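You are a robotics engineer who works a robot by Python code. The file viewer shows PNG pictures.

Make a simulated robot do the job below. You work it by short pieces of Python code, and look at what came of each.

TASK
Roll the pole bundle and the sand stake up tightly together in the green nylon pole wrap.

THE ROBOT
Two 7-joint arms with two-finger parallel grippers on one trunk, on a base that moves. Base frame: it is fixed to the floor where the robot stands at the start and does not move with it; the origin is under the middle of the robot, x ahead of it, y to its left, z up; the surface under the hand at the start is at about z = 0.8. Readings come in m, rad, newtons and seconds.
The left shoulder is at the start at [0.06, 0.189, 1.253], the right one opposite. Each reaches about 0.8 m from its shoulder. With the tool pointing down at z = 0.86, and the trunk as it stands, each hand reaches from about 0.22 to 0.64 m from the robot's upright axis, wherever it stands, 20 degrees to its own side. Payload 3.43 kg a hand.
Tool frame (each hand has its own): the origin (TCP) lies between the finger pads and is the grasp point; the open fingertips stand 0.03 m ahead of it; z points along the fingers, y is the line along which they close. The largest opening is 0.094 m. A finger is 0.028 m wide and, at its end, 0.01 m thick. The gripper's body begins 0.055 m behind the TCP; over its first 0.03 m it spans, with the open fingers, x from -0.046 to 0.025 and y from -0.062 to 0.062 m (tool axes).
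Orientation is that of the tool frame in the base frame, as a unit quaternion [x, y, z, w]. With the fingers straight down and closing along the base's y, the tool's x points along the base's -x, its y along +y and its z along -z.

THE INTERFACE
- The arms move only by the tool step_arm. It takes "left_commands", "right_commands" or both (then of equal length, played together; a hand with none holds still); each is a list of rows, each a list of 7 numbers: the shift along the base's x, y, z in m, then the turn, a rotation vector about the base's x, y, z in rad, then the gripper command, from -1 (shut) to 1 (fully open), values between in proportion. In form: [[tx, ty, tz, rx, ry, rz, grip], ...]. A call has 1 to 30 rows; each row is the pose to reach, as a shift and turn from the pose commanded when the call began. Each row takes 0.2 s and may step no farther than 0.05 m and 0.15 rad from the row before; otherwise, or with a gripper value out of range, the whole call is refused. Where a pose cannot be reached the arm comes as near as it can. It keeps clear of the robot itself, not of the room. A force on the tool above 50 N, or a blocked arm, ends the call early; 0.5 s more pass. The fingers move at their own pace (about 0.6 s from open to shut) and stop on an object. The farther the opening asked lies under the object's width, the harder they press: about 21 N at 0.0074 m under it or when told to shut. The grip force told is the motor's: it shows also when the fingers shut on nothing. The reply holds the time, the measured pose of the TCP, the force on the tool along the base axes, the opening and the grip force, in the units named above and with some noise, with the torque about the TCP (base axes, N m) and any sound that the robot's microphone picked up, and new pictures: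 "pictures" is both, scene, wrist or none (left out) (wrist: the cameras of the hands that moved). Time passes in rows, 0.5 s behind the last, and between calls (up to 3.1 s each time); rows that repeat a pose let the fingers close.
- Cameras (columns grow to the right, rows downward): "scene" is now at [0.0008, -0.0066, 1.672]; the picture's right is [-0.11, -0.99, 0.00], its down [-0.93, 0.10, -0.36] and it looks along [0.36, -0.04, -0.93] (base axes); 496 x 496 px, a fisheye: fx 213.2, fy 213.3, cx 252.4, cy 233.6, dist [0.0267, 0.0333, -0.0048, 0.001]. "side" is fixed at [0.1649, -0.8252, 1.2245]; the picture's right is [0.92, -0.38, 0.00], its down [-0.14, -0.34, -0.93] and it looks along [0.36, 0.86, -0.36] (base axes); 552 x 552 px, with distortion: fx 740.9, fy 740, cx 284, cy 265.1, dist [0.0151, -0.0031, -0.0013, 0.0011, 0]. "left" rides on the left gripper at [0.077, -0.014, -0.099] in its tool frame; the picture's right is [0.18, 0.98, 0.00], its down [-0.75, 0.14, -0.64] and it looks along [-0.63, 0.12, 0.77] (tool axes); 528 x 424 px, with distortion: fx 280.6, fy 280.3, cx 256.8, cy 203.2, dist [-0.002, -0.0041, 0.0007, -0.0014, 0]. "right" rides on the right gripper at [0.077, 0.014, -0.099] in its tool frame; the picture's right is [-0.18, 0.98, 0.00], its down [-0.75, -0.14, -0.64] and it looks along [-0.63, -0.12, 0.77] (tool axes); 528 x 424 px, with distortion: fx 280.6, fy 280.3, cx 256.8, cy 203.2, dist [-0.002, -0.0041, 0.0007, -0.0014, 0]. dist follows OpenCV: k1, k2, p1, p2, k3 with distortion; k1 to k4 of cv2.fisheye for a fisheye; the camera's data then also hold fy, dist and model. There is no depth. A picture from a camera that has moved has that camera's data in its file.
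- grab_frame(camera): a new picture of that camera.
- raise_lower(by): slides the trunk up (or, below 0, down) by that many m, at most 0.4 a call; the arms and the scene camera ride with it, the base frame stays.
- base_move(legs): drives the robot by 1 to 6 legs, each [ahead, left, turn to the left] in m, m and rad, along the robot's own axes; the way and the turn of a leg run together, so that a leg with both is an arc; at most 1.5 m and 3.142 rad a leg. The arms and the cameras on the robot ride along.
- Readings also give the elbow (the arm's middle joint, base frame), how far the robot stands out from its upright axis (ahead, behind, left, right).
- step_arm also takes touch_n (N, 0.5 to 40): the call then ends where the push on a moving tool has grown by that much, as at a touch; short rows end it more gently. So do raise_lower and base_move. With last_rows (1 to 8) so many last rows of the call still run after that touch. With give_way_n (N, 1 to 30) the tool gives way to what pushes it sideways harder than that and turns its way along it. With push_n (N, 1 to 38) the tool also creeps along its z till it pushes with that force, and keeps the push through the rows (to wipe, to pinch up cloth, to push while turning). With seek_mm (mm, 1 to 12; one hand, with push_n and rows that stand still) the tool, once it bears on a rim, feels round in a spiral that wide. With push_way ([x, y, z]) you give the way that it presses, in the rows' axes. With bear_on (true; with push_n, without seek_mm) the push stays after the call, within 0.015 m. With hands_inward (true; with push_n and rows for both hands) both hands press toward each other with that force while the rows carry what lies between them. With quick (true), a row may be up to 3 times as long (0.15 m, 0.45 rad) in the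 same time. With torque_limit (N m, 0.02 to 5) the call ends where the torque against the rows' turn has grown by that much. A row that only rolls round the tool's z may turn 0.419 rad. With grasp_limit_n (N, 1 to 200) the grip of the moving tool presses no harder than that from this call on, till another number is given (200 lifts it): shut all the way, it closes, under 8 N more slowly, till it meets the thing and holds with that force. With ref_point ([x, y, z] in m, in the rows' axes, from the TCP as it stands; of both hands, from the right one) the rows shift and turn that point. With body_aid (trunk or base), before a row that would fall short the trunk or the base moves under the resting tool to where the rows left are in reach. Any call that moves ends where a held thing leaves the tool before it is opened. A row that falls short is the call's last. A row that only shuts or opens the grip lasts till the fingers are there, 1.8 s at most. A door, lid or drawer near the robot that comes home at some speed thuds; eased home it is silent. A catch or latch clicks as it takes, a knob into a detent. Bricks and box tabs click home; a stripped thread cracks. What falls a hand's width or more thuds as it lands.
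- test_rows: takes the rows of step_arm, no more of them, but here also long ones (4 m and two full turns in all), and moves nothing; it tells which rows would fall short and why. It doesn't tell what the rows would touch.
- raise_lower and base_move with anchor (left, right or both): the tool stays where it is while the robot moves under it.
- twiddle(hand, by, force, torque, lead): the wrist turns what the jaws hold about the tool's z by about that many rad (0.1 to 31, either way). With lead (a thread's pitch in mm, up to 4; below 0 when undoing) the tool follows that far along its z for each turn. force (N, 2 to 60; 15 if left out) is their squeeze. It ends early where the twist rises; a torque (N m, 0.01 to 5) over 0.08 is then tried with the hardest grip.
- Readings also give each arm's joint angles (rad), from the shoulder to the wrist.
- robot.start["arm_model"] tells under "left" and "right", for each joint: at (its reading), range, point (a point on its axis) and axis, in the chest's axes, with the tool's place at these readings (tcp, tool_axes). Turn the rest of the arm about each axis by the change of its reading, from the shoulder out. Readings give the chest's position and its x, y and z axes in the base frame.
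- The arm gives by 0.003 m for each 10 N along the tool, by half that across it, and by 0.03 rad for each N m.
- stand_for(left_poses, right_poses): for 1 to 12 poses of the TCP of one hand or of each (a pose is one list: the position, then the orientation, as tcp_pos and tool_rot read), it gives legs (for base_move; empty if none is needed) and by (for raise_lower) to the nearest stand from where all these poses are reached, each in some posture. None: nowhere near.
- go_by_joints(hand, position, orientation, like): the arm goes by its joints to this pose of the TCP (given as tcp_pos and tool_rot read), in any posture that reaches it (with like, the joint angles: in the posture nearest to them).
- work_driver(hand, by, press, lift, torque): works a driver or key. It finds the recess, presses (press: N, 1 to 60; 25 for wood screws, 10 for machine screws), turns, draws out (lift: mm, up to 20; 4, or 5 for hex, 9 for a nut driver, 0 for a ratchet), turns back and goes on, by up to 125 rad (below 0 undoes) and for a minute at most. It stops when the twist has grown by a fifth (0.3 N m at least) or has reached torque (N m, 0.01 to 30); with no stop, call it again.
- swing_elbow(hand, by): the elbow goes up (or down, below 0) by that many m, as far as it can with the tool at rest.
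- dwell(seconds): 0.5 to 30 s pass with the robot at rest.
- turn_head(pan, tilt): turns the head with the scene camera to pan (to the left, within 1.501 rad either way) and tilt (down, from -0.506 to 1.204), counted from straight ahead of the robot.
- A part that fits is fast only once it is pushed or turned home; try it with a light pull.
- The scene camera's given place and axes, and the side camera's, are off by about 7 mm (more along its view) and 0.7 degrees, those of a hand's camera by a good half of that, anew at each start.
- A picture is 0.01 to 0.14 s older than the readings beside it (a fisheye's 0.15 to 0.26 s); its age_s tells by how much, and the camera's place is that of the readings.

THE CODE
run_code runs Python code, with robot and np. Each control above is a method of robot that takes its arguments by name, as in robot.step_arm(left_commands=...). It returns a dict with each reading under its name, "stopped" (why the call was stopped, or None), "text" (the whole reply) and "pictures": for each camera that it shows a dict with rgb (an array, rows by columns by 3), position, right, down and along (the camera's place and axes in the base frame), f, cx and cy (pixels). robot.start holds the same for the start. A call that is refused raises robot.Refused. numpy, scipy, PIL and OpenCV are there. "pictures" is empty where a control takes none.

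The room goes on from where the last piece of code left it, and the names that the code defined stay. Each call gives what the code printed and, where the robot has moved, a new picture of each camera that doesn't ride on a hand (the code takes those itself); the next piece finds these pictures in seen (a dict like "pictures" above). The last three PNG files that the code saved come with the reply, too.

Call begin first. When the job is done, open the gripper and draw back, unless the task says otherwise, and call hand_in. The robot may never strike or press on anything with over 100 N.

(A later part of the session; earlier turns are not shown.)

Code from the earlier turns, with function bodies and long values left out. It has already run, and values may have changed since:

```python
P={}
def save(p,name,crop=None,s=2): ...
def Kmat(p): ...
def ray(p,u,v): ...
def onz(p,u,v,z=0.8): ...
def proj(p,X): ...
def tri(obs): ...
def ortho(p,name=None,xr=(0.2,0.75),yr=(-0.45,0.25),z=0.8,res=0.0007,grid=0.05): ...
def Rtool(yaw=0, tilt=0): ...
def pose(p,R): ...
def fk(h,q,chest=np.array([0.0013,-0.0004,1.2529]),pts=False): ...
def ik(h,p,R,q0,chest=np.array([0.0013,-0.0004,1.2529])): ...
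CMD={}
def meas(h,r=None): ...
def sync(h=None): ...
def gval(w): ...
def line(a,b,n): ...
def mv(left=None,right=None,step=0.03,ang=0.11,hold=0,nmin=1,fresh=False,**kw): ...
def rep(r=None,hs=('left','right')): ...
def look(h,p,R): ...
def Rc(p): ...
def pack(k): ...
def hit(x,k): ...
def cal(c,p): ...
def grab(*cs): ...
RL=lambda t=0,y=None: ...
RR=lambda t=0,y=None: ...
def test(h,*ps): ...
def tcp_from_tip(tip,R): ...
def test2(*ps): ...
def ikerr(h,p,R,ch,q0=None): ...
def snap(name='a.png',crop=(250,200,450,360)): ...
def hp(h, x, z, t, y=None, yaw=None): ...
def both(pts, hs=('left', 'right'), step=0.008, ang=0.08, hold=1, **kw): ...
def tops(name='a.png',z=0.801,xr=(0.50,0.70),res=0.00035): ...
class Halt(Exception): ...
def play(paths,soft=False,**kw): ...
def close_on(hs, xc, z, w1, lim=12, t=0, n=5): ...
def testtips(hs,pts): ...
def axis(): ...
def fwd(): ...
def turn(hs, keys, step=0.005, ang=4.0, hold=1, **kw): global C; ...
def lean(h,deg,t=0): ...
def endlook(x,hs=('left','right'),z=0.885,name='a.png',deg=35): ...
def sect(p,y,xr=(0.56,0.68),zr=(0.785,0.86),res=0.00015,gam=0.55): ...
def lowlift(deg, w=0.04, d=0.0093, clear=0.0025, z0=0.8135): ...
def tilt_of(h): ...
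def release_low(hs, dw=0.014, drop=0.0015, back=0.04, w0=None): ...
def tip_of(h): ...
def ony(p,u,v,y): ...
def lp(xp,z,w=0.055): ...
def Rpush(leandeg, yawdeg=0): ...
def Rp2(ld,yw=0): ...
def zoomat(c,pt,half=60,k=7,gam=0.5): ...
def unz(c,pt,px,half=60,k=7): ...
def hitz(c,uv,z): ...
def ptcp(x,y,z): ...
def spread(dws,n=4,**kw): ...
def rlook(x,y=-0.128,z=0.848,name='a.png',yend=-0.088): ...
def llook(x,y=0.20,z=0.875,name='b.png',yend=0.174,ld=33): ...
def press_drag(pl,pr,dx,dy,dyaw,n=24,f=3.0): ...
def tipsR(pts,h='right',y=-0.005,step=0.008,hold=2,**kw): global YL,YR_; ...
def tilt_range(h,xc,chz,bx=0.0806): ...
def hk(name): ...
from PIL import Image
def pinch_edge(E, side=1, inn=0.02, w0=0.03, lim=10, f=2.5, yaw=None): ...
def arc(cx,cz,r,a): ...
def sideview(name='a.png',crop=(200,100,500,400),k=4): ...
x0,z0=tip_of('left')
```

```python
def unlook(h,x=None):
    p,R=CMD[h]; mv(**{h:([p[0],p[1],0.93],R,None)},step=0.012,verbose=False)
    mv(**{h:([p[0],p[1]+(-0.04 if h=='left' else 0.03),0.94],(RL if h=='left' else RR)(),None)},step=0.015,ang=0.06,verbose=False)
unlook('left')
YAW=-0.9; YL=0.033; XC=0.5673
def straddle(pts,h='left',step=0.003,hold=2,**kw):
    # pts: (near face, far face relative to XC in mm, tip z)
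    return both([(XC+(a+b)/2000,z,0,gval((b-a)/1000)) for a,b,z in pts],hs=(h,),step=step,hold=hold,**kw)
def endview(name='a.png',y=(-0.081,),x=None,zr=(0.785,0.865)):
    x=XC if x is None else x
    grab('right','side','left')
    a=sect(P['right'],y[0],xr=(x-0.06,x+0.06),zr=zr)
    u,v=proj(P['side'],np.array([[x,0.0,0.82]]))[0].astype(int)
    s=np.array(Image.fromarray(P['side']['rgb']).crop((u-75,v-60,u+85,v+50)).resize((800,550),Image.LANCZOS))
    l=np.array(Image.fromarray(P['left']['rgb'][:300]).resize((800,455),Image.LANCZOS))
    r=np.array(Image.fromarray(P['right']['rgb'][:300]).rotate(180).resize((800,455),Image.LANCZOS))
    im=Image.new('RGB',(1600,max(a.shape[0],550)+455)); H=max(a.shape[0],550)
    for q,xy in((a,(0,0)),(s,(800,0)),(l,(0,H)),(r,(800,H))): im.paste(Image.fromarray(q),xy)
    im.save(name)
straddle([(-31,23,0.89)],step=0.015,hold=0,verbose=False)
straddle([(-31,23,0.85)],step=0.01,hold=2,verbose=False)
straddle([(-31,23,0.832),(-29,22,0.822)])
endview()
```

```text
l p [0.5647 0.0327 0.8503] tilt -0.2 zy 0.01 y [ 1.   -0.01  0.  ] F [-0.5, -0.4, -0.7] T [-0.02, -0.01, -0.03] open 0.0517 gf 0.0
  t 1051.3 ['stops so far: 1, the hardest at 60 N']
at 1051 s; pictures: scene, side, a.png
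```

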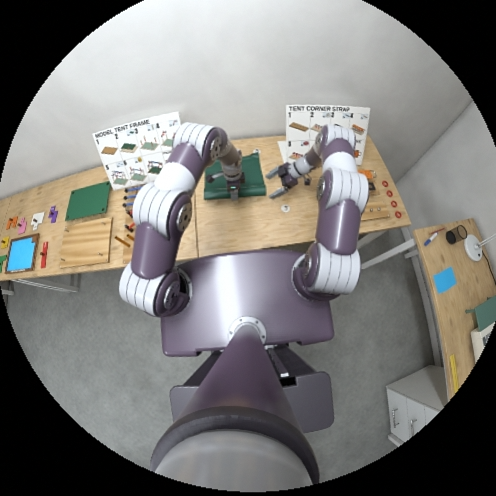

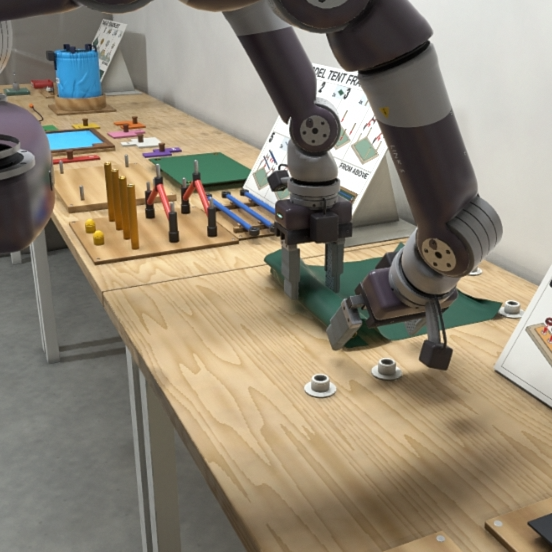

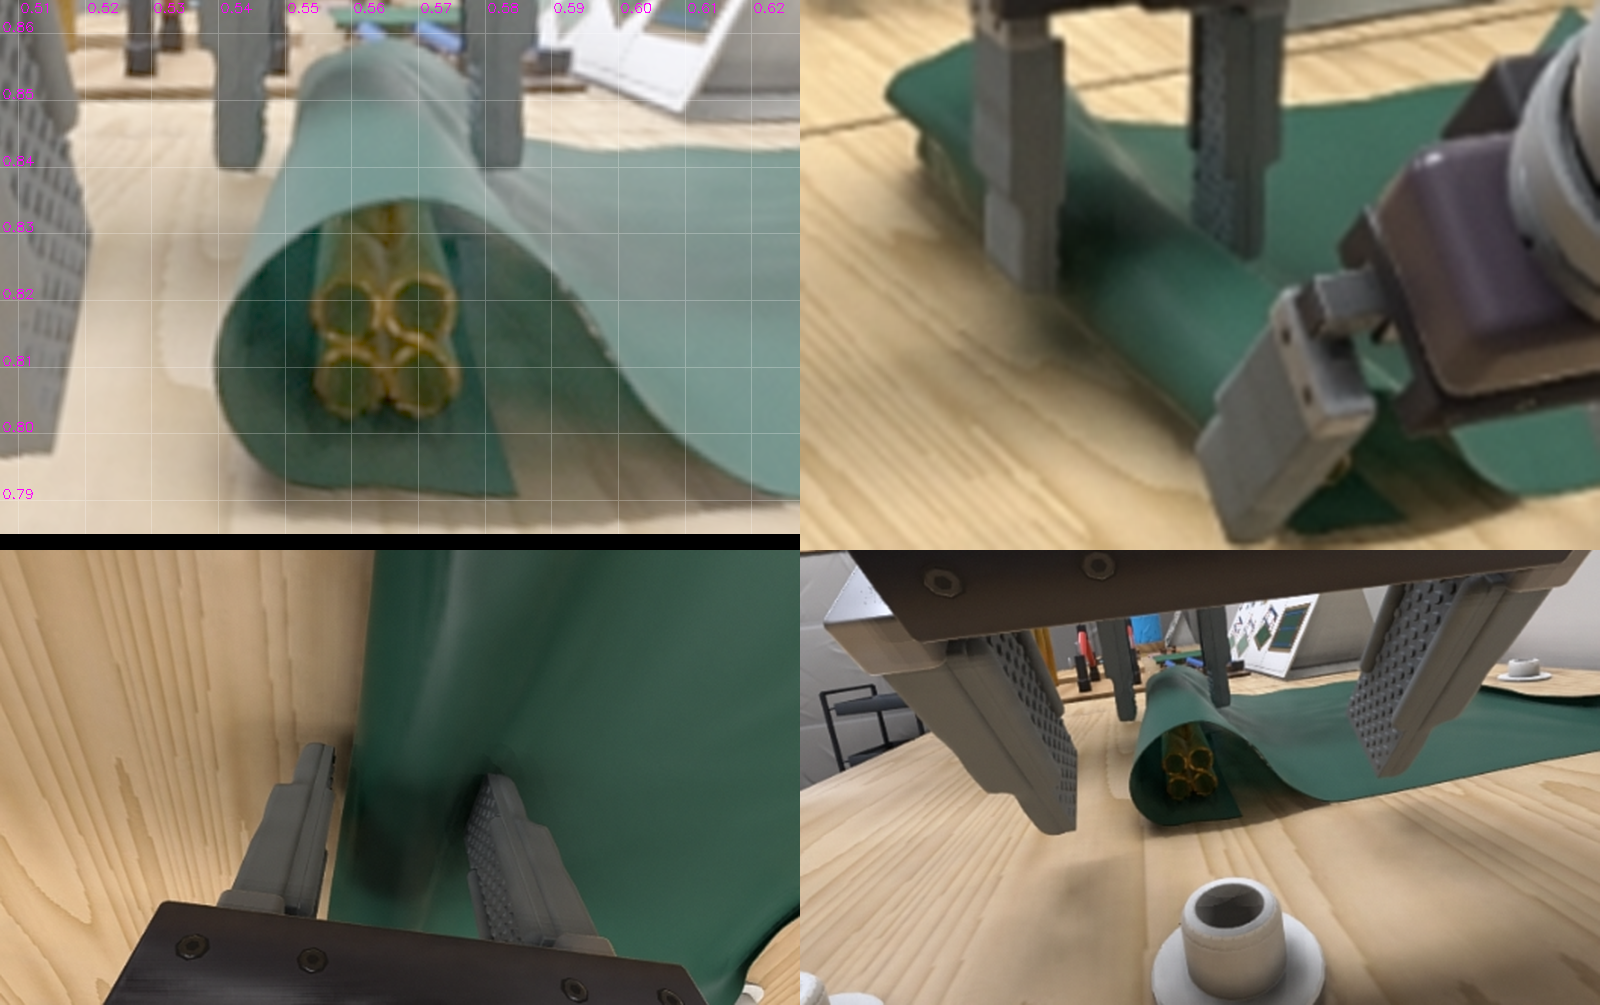

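```python
straddle([(-28,20,0.811)],step=0.002)
endview()
```

```text
l p [0.5636 0.0331 0.8389] tilt -0.3 zy -0.00 y [ 1.   -0.01  0.01] F [-0.2, -0.1, -0.4] T [0.01, -0.02, 0.04] open 0.0477 gf 0.0
  t 1053.3 ['stops so far: 1, the hardest at 60 N']
at 1053 s; pictures: scene, side, a.png
```

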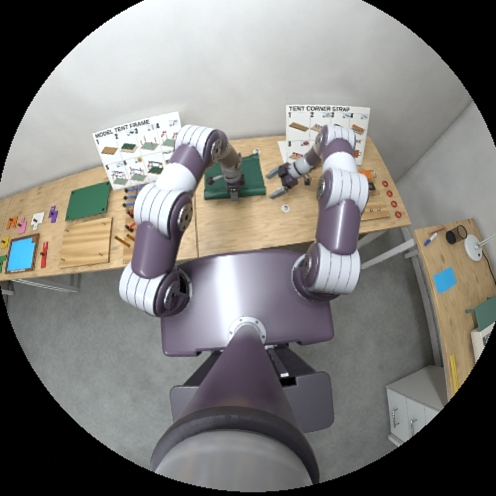

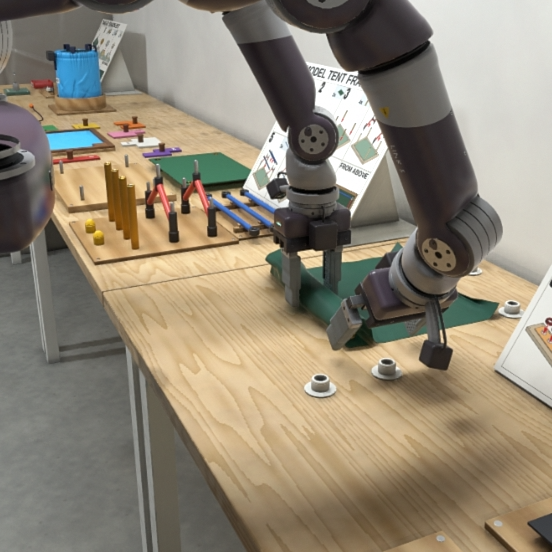

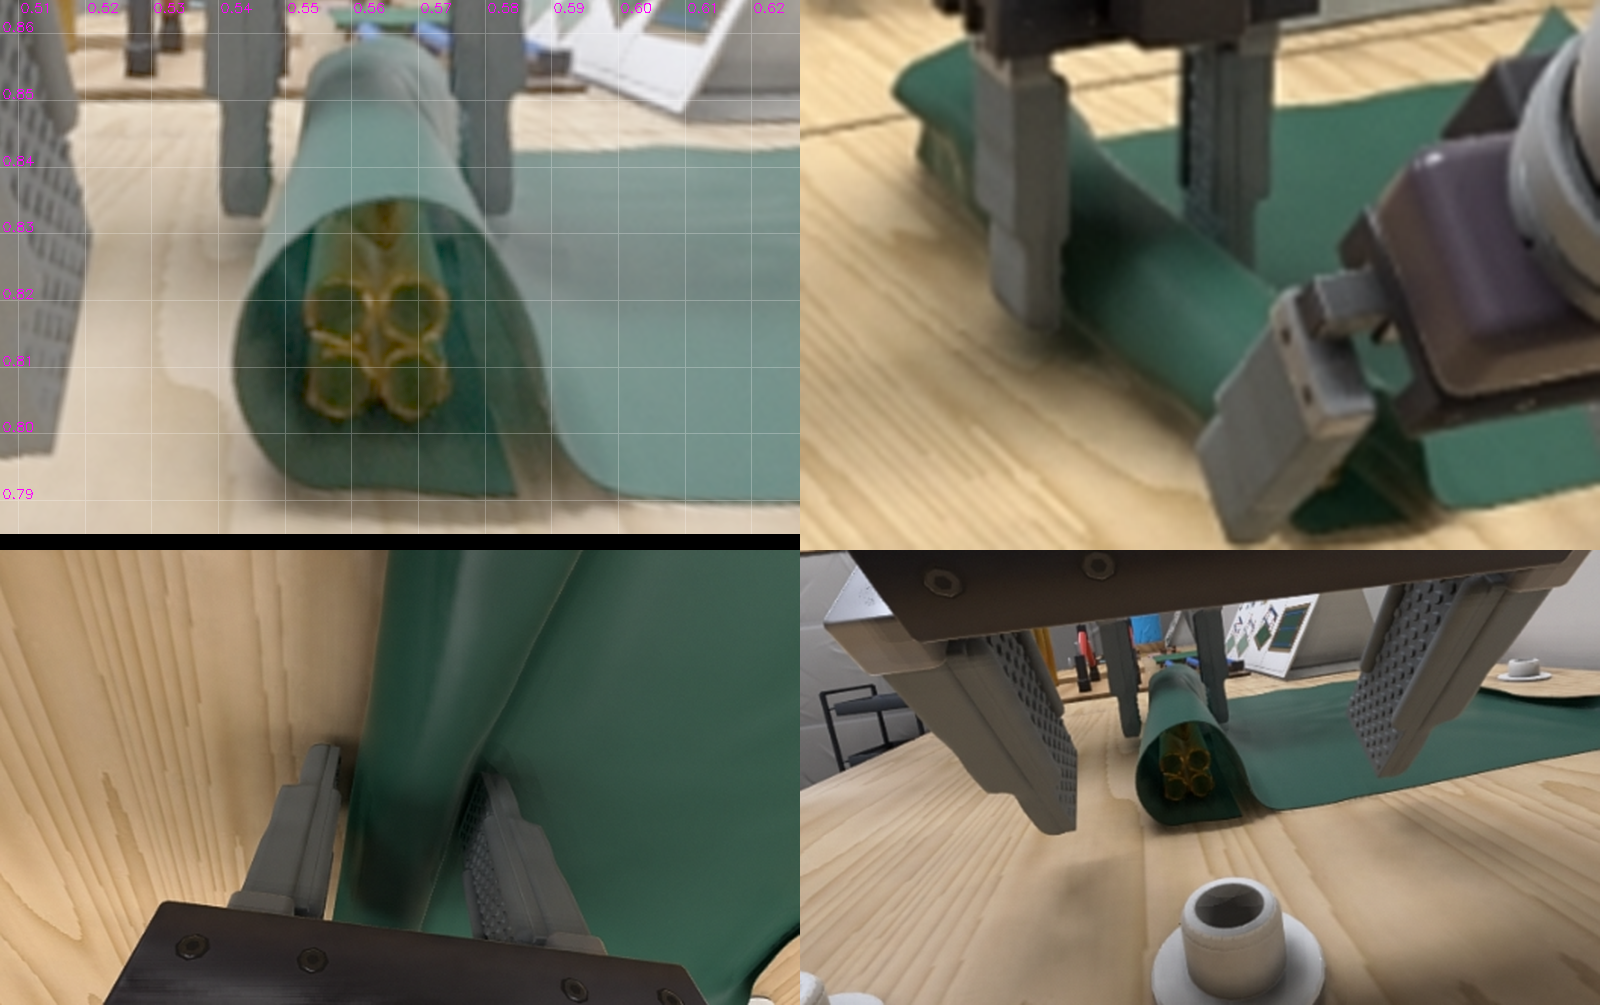

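```python
straddle([(-24,18,0.808),(-20,16,0.8072)],step=0.0015)
endview()
```

```text
l p [0.5673 0.0329 0.8337] tilt -0.2 zy 0.00 y [ 1.   -0.01  0.  ] F [0.8, -0.1, -0.5] T [0.05, 0.02, 0.01] open 0.0359 gf 0.0
  t 1054.7 ['stops so far: 1, the hardest at 60 N']
at 1055 s; pictures: scene, side, a.png
```

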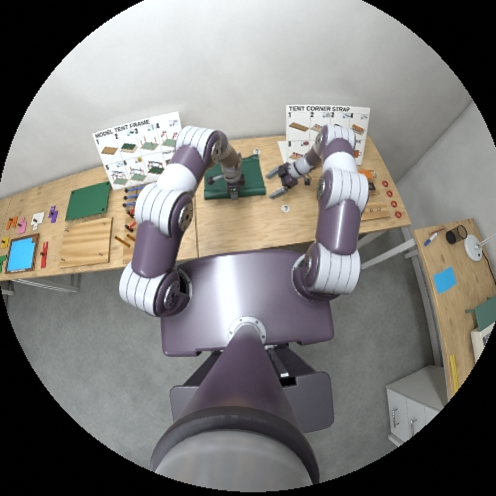

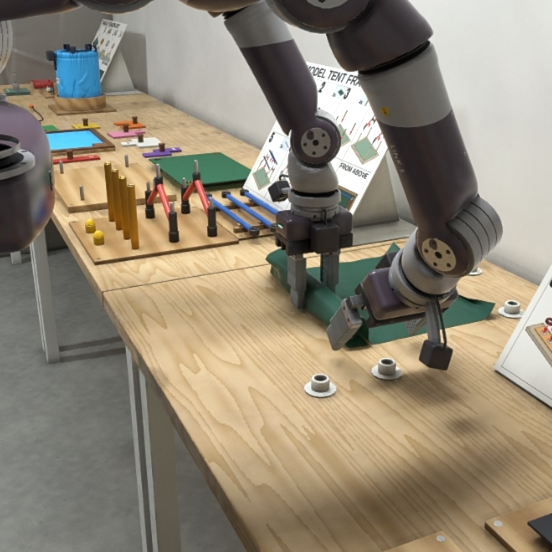

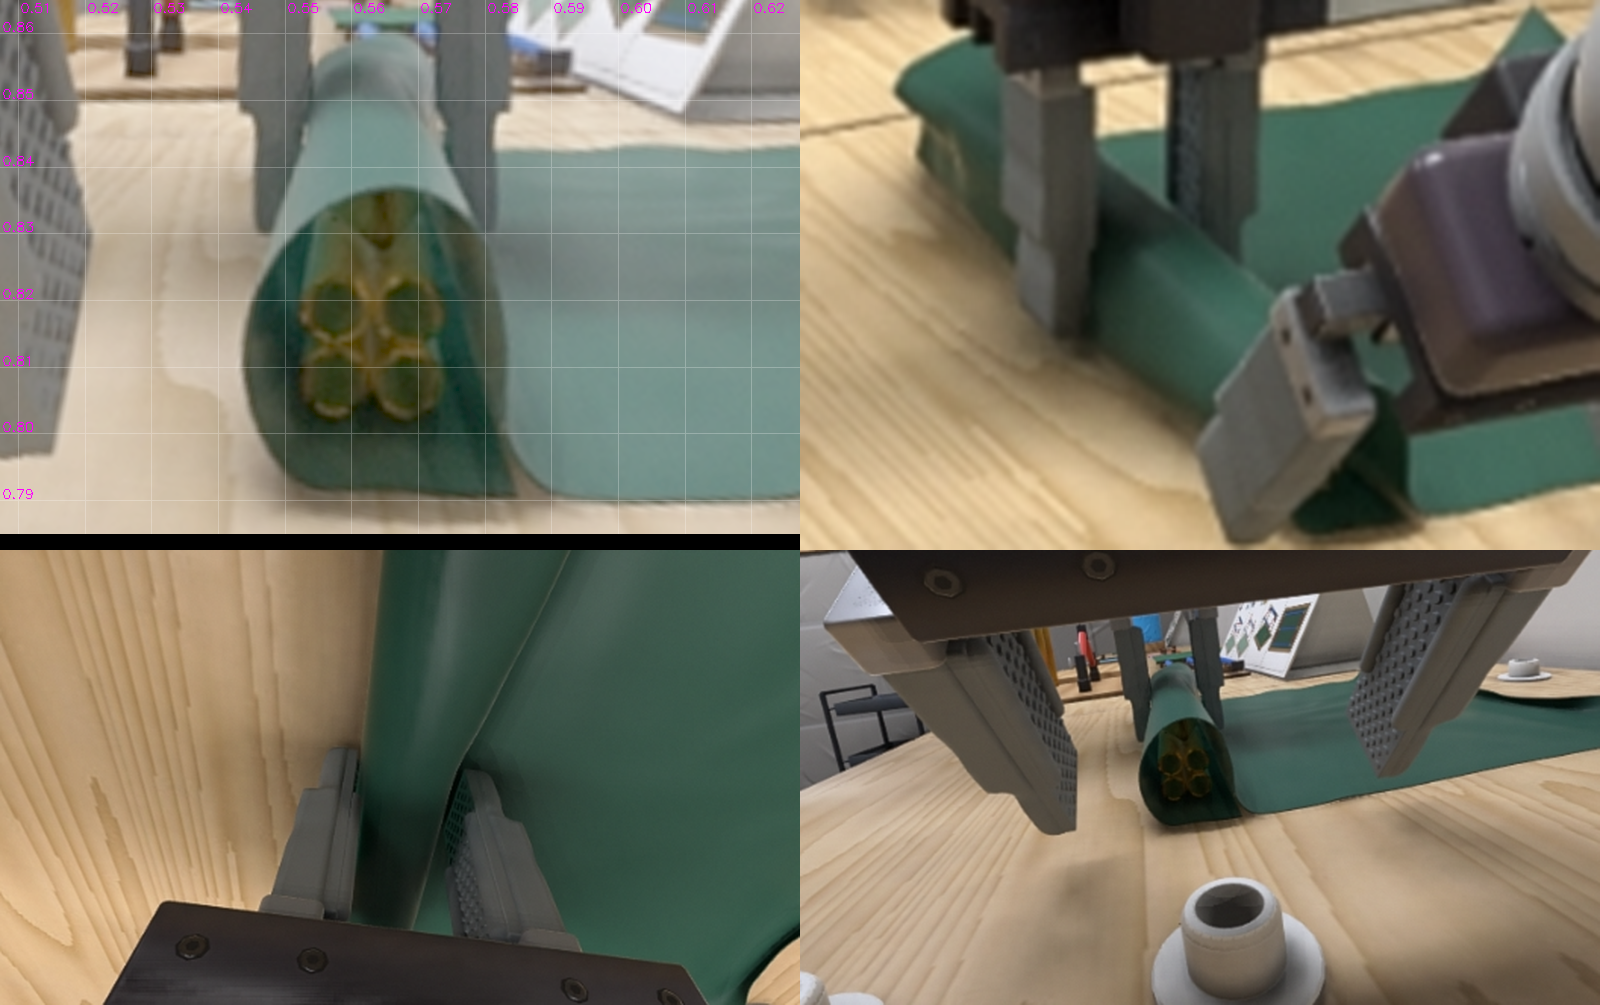

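```python
CMD['left']=(CMD['left'][0]+[0.001,0,-0.0023],CMD['left'][1])
XC=0.566
close_on(('left',),XC,0.8055,0.027,lim=14,n=4)
endview()
```

```text
l p [0.5662 0.0335 0.8359] tilt -0.5 zy 0.01 y [ 1.   -0.01  0.01] F [0.0, -1.1, 0.3] T [0.05, -0.03, -0.01] open 0.0257 gf 12.6
  t 1057.5 ['stops so far: 1, the hardest at 60 N']
at 1058 s; pictures: scene, side, a.png
```

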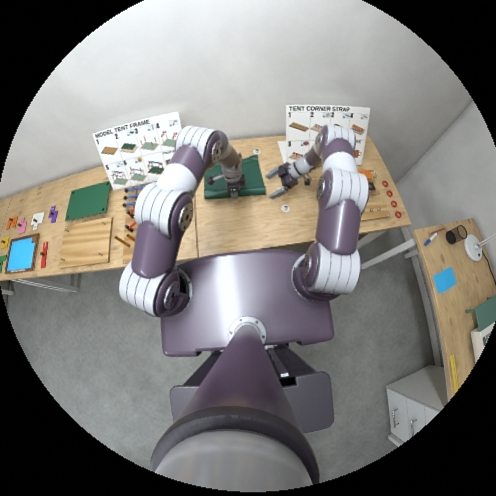

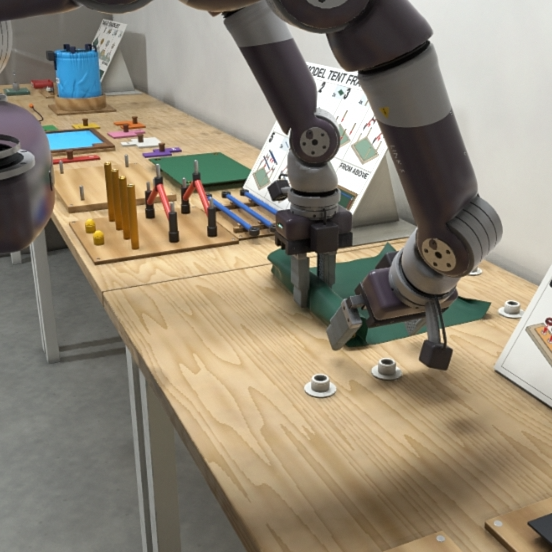

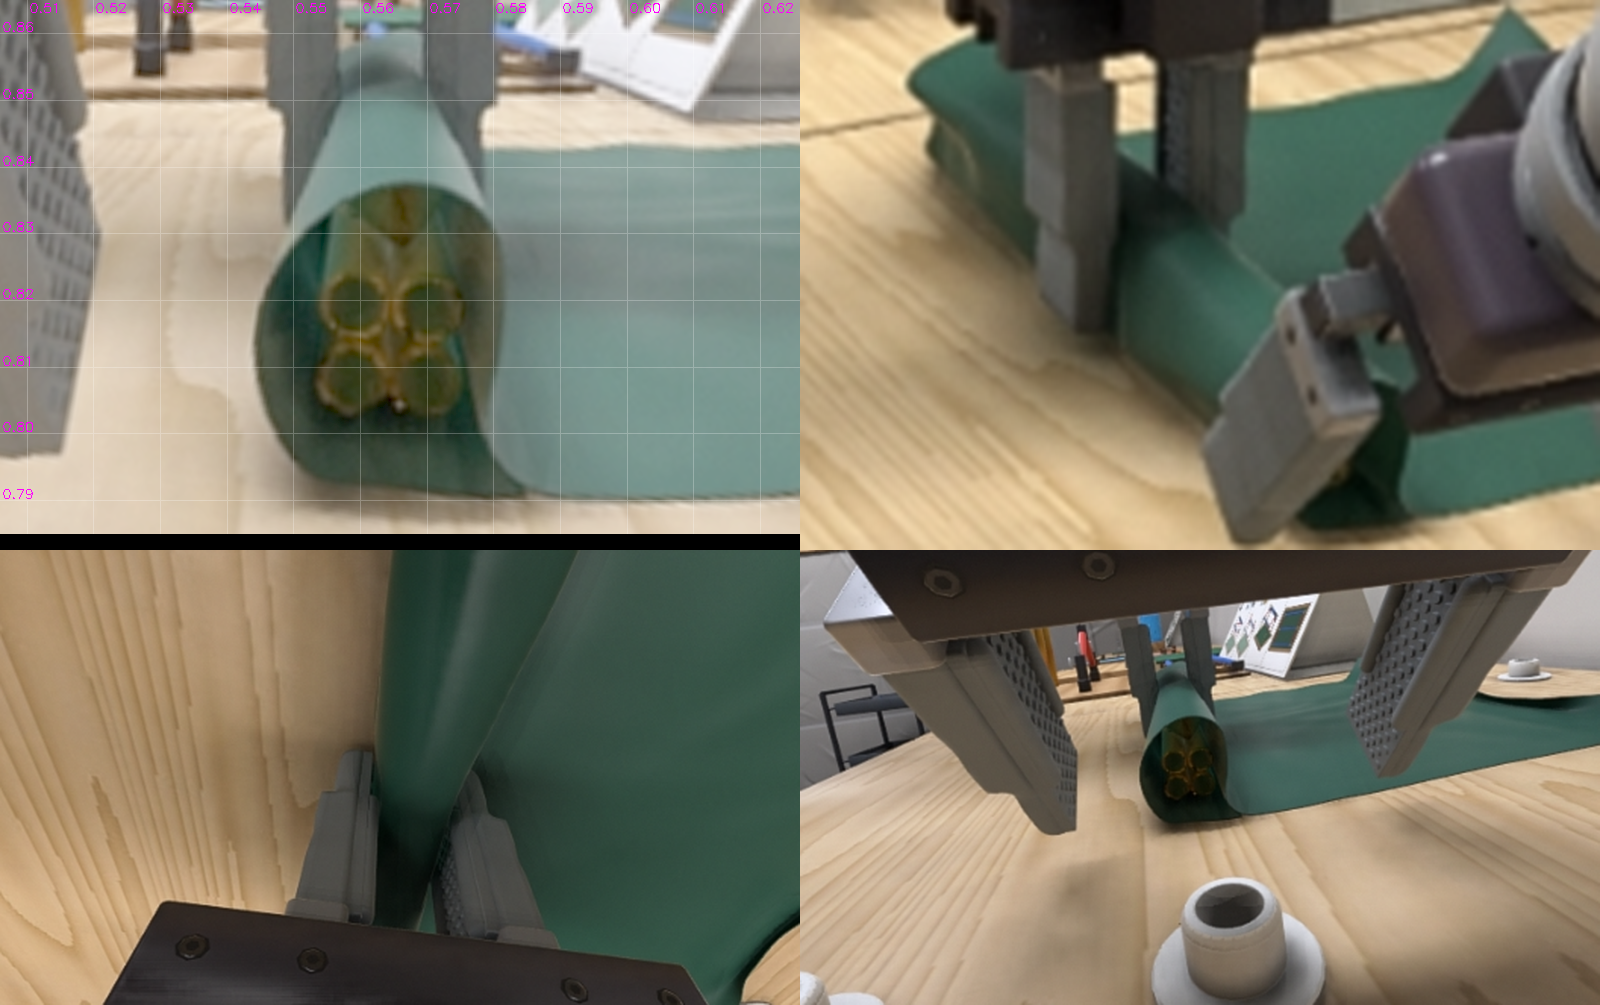

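```python
both([(XC,0.812,0,-1),(XC+0.003,0.832,0,-1)],hs=('left',),step=0.003,hold=2)
endview(zr=(0.79,0.885))
```

```text
l p [0.5676 0.033  0.8632] tilt -0.3 zy 0.01 y [ 1.   -0.01  0.01] F [0.3, 0.3, -1.2] T [0.02, -0.04, -0.02] open 0.0256 gf 12.7
  t 1060.0 ['stops so far: 1, the hardest at 60 N']
at 1060 s; pictures: scene, side, a.png
```

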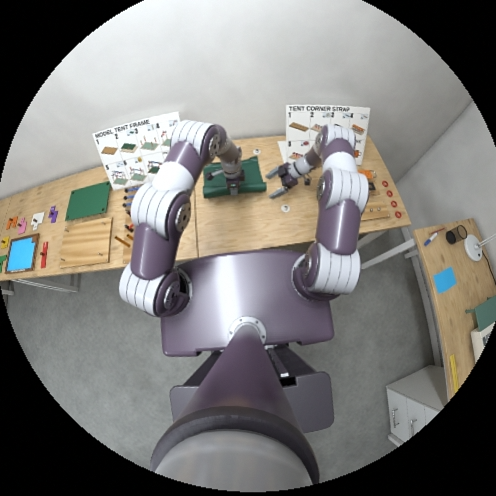

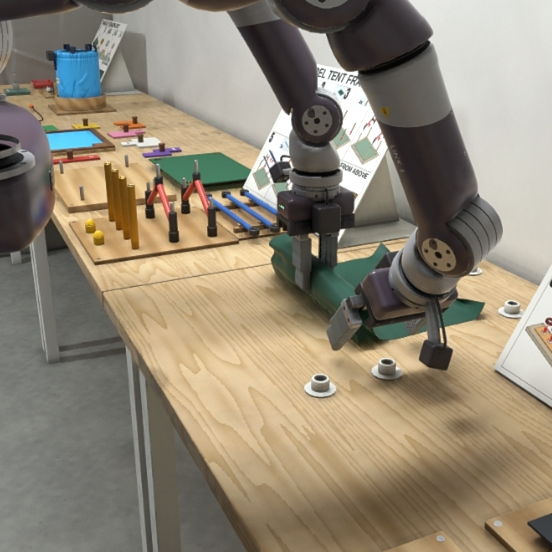

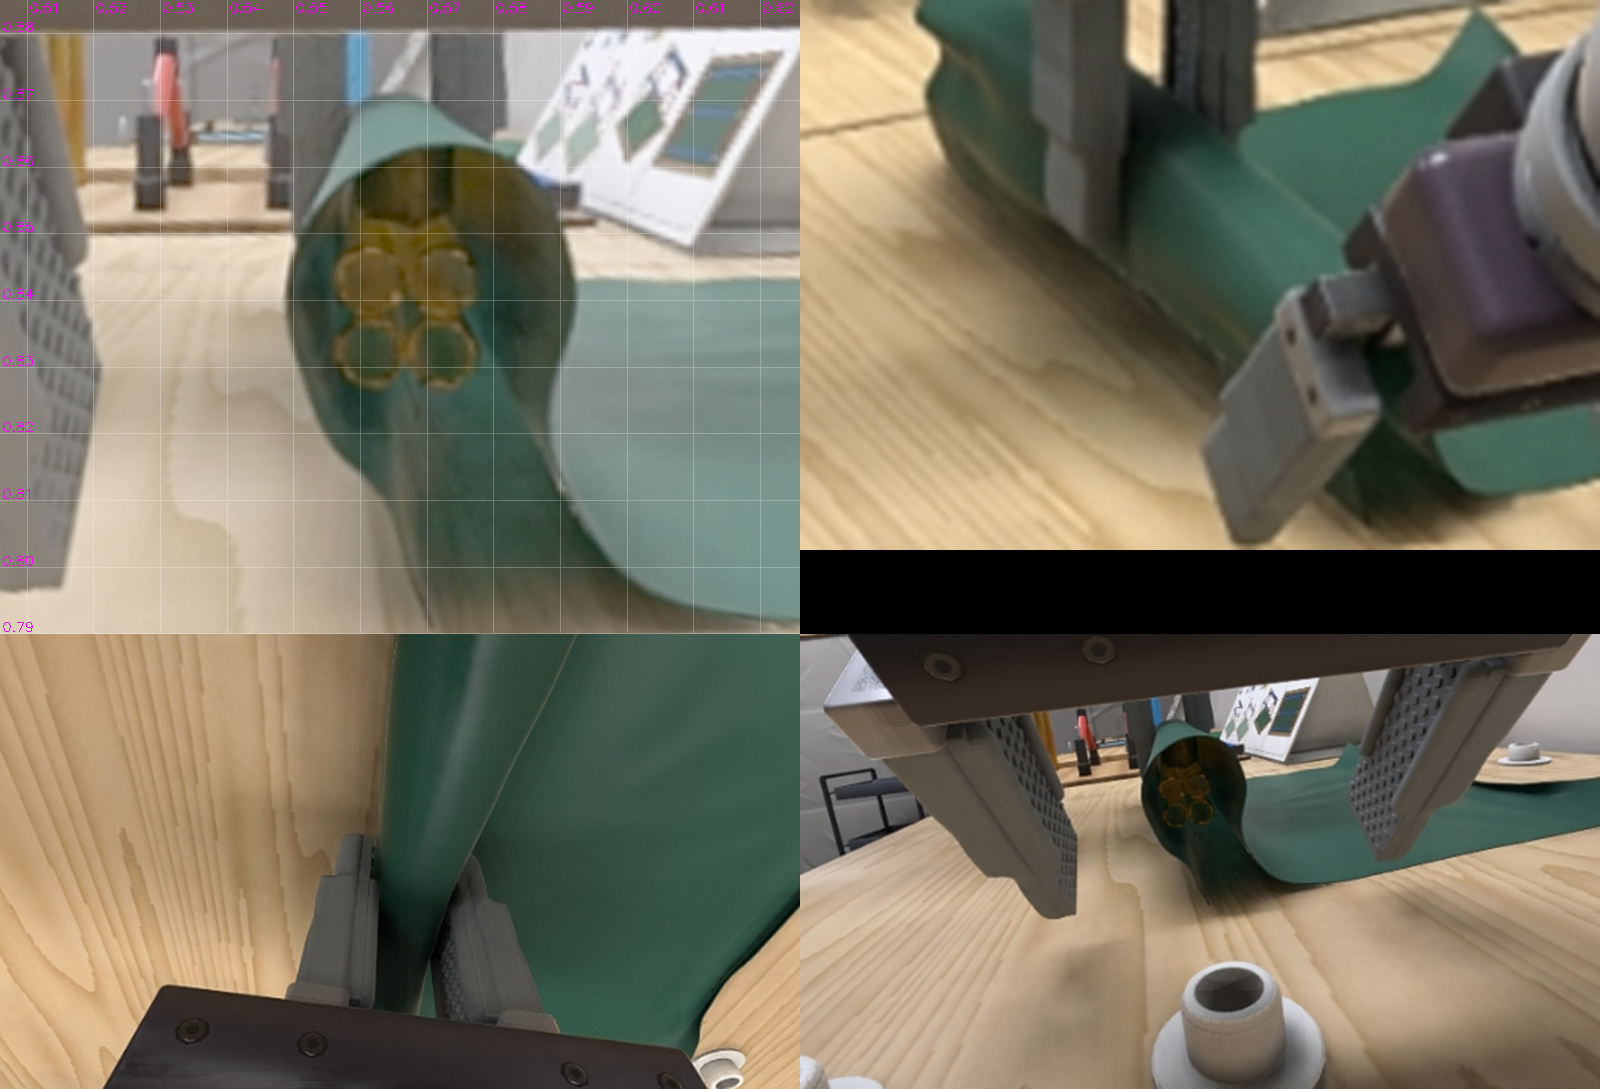

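```python
p,R=CMD['right']; mv(right=([0.60,-0.147,0.852],R,1),step=0.01,verbose=False)
both([(0.572,0.90,0,-1),(0.56,0.98,0,-1),(0.52,1.025,0,-1),(0.43,1.03,0,-1)],hs=('left',),step=0.008,hold=3)
sideview(crop=(140,80,460,400))
```

```text
l p [0.4304 0.0322 1.0604] tilt -0.1 zy 0.01 y [ 1.   -0.01  0.  ] F [0.1, -0.4, -1.4] T [-0.02, 0.0, -0.01] open 0.0256 gf 12.1
  t 1070.5 ['stops so far: 1, the hardest at 60 N']
at 1071 s; pictures: scene, side, a.png
```

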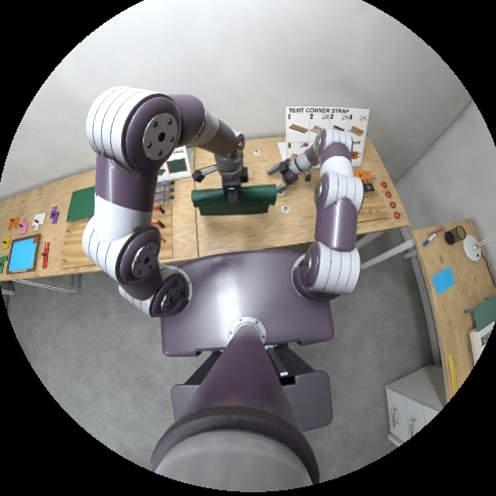

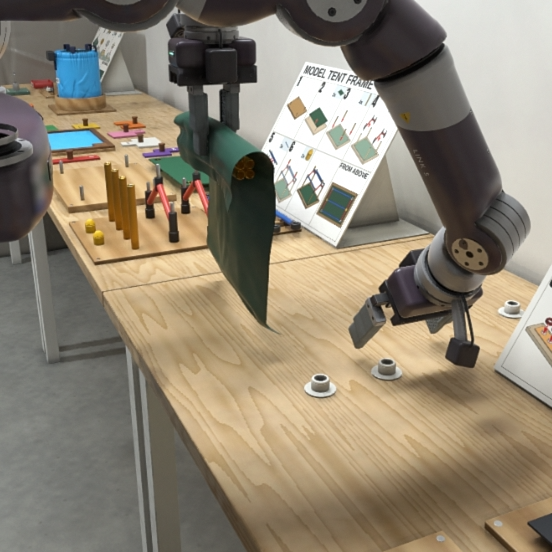

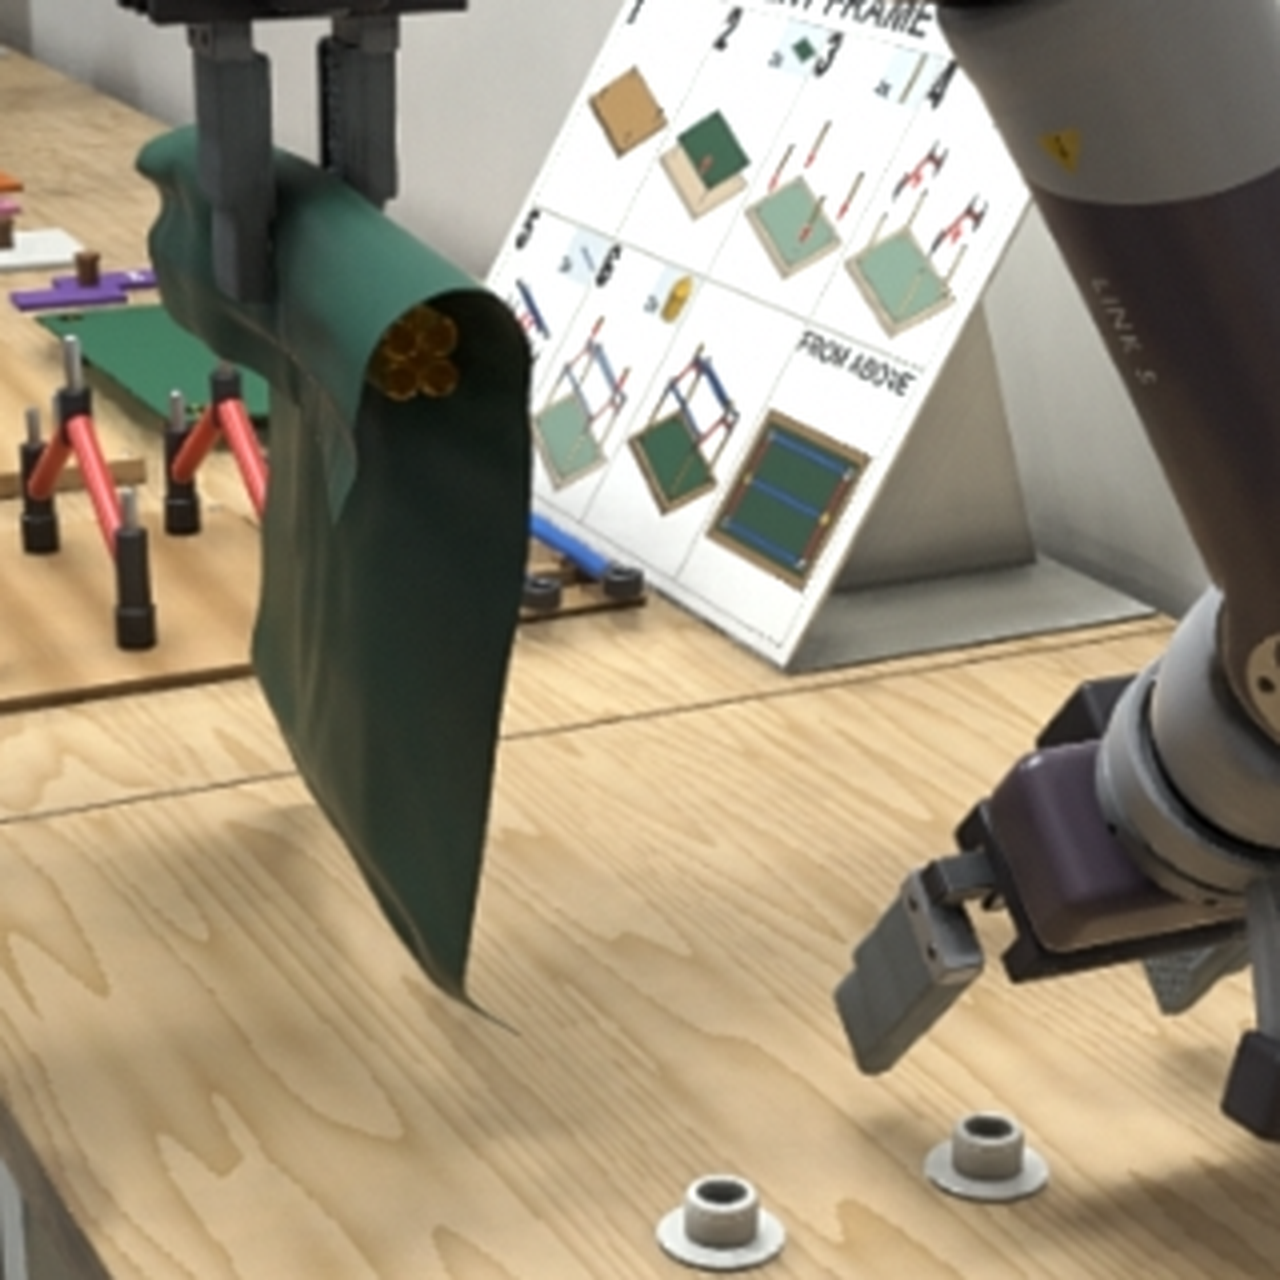

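```python
from scipy.optimize import least_squares
def unproj(c,uv,axis,val,x0=(0.5,0,0.82)):
    free=[i for i in range(3) if i!=axis]
    def mk(a):
        q=np.zeros(3); q[axis]=val; q[free]=a; return q
    s=least_squares(lambda a:proj(P[c],mk(a)[None])[0]-np.array(uv),np.array(x0)[free]); return mk(s.x).round(4)
print(unproj('side',(140+518/4,80+1032/4),1,-0.10),unproj('side',(140+465/4,80+995/4),1,-0.10),unproj('side',(140+255/4,80+655/4),1,0.165),unproj('side',(140+417/4,80+352/4),1,-0.081),unproj('side',(140+335/4,80+522/4),1,-0.10))
both([(0.385,1.03,0,-1),(0.385,1.005,0,-1),(0.43,0.985,0,-1),(0.47,0.965,0,-1)],hs=('left',),step=0.008,hold=3)
sideview(crop=(140,80,460,400))
```

```text
[ 0.45   -0.1     0.8332] [ 0.4335 -0.1     0.8484] [0.4504 0.165  0.8643] [ 0.4287 -0.081   1.0362] [ 0.3978 -0.1     0.9965]
l p [0.4712 0.0333 0.9954] tilt -0.3 zy -0.00 y [ 1.   -0.01  0.01] F [0.2, 0.4, -1.6] T [0.01, 0.01, 0.0] open 0.0256 gf 12.5
  t 1080.5 ['stops so far: 1, the hardest at 60 N']
at 1081 s; pictures: scene, side, a.png
```

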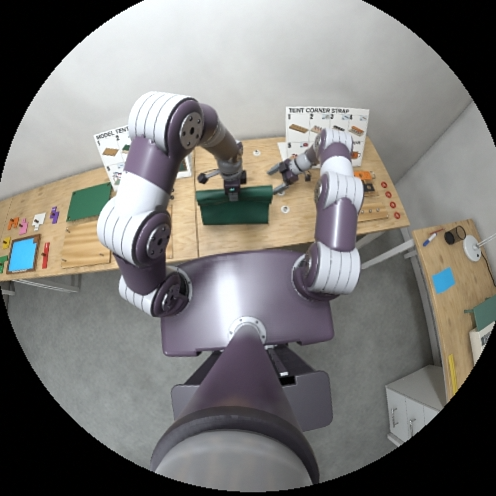

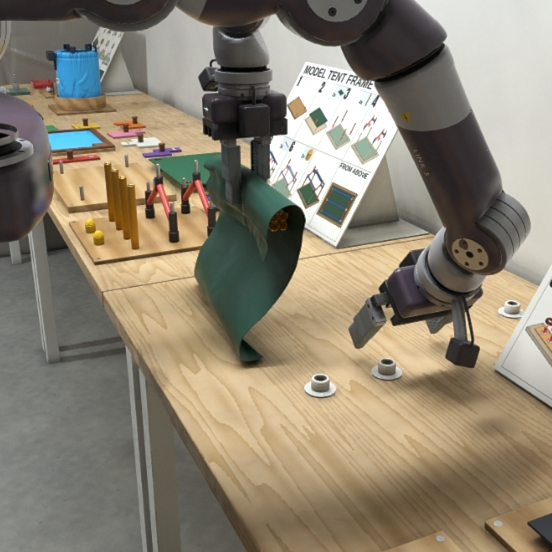

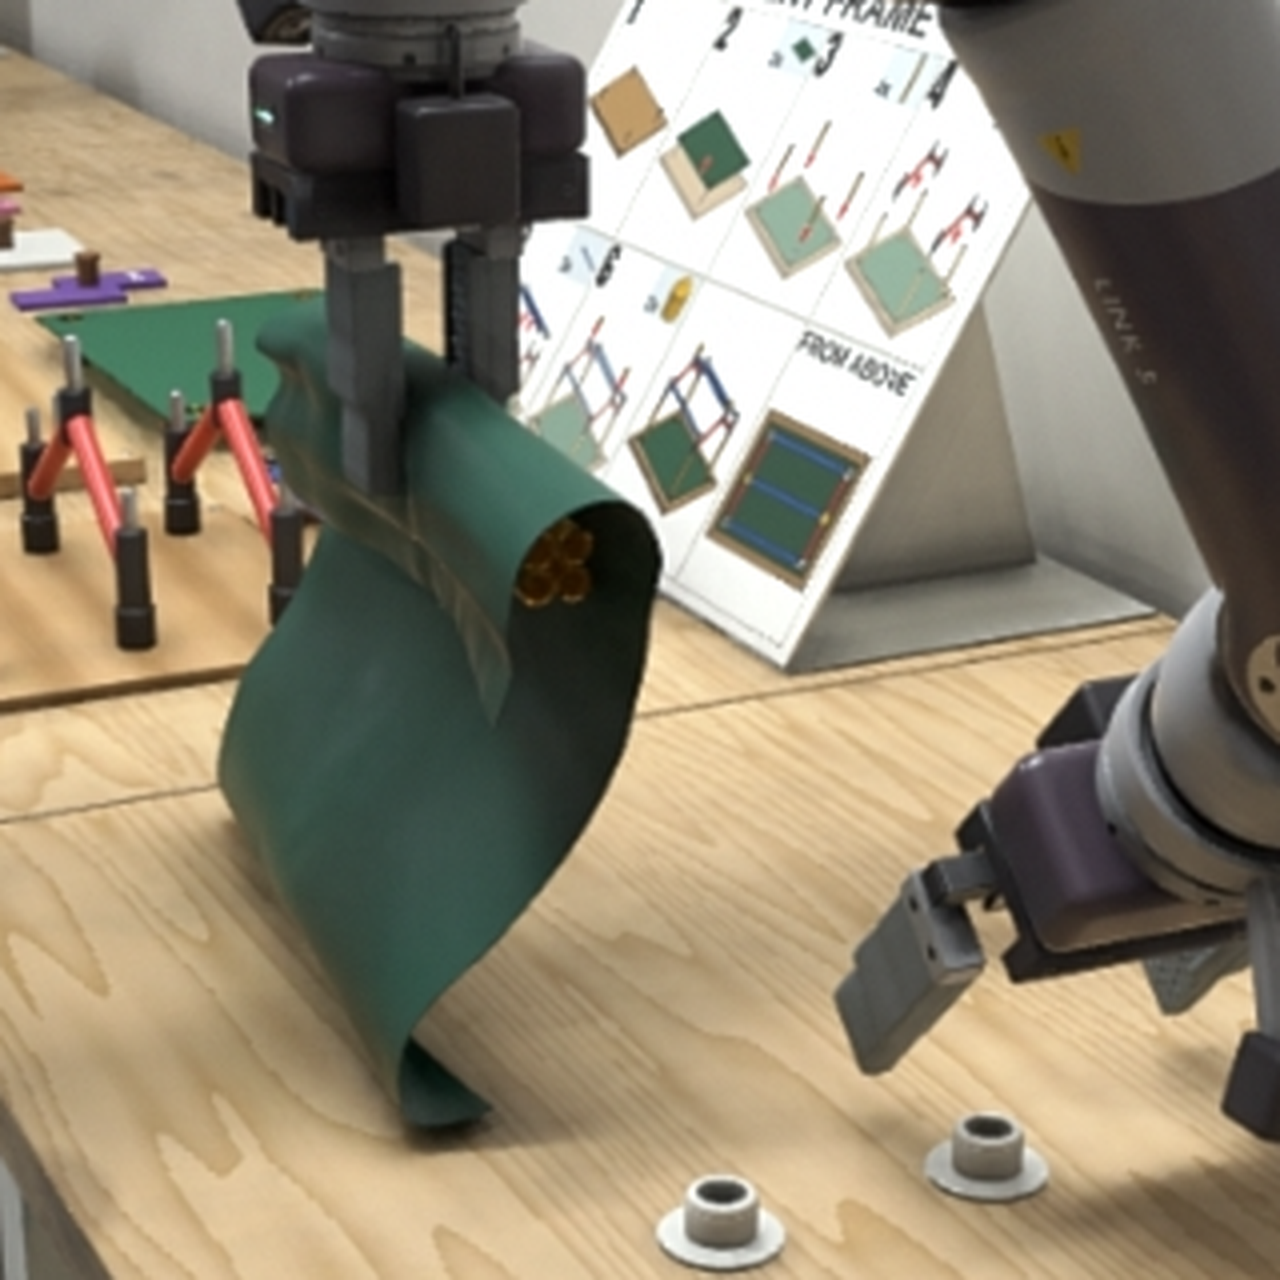

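```python
both([(0.52,0.952,0,-1),(0.56,0.93,0,-1)],hs=('left',),step=0.007,hold=3)
sideview(crop=(170,130,470,400))
```

```text
l p [0.5597 0.0335 0.9607] tilt -0.3 zy -0.00 y [ 1.   -0.01  0.01] F [-0.4, -0.3, -0.5] T [0.01, 0.03, 0.0] open 0.0256 gf 12.3
  t 1084.5 ['stops so far: 1, the hardest at 60 N']
at 1085 s; pictures: scene, side, a.png
```

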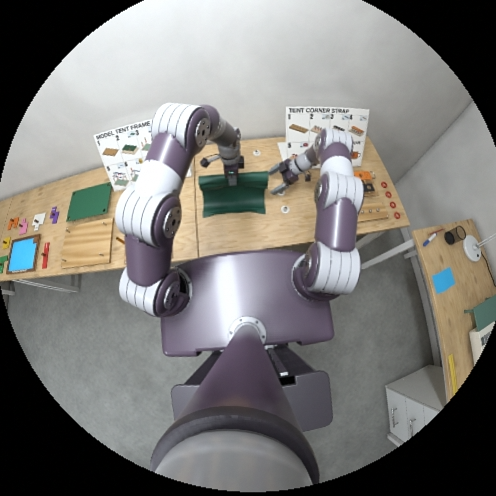

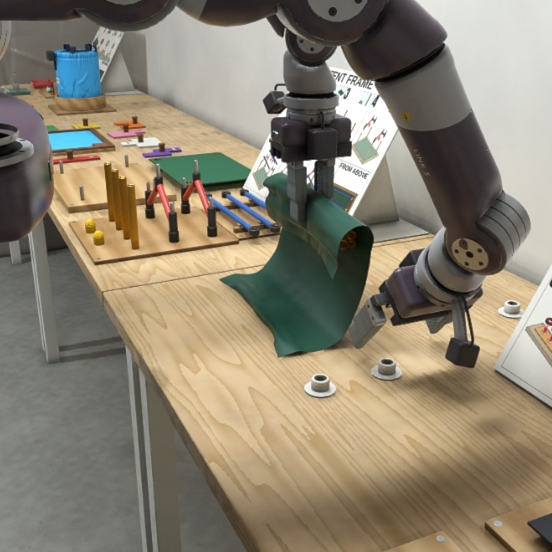

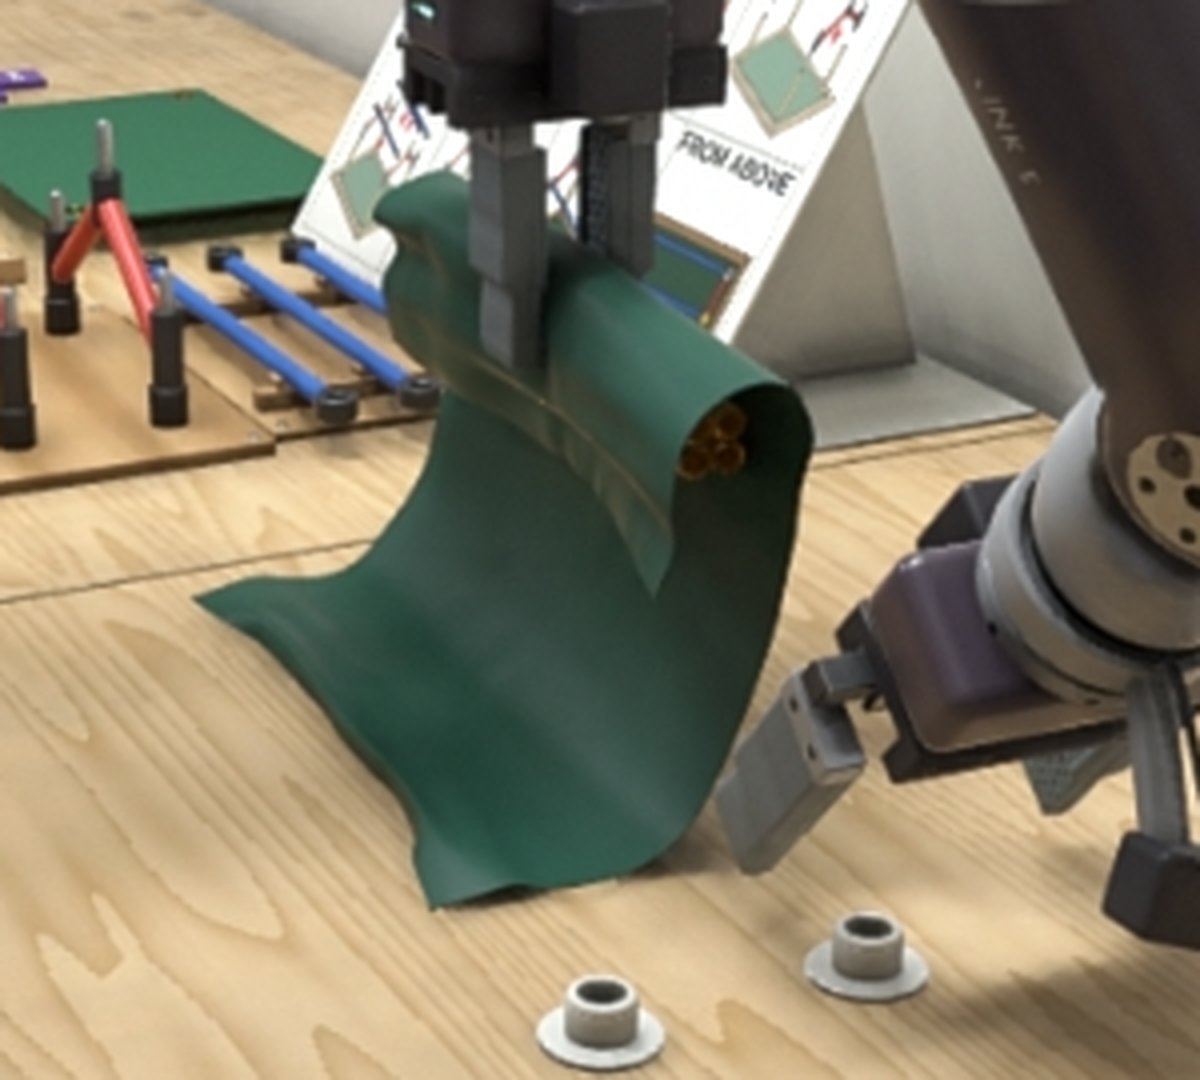

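```python
both([(0.60,0.885,0,-1),(0.625,0.852,0,-1)],hs=('left',),step=0.006,hold=3)
endview(x=0.615,zr=(0.785,0.89))
```

```text
l p [0.6239 0.0343 0.8828] tilt -0.3 zy -0.00 y [ 1.   -0.01  0.01] F [-0.7, -0.6, -1.0] T [-0.02, -0.01, -0.02] open 0.0256 gf 12.2
  t 1089.3 ['stops so far: 1, the hardest at 60 N']
at 1089 s; pictures: scene, side, a.png
```

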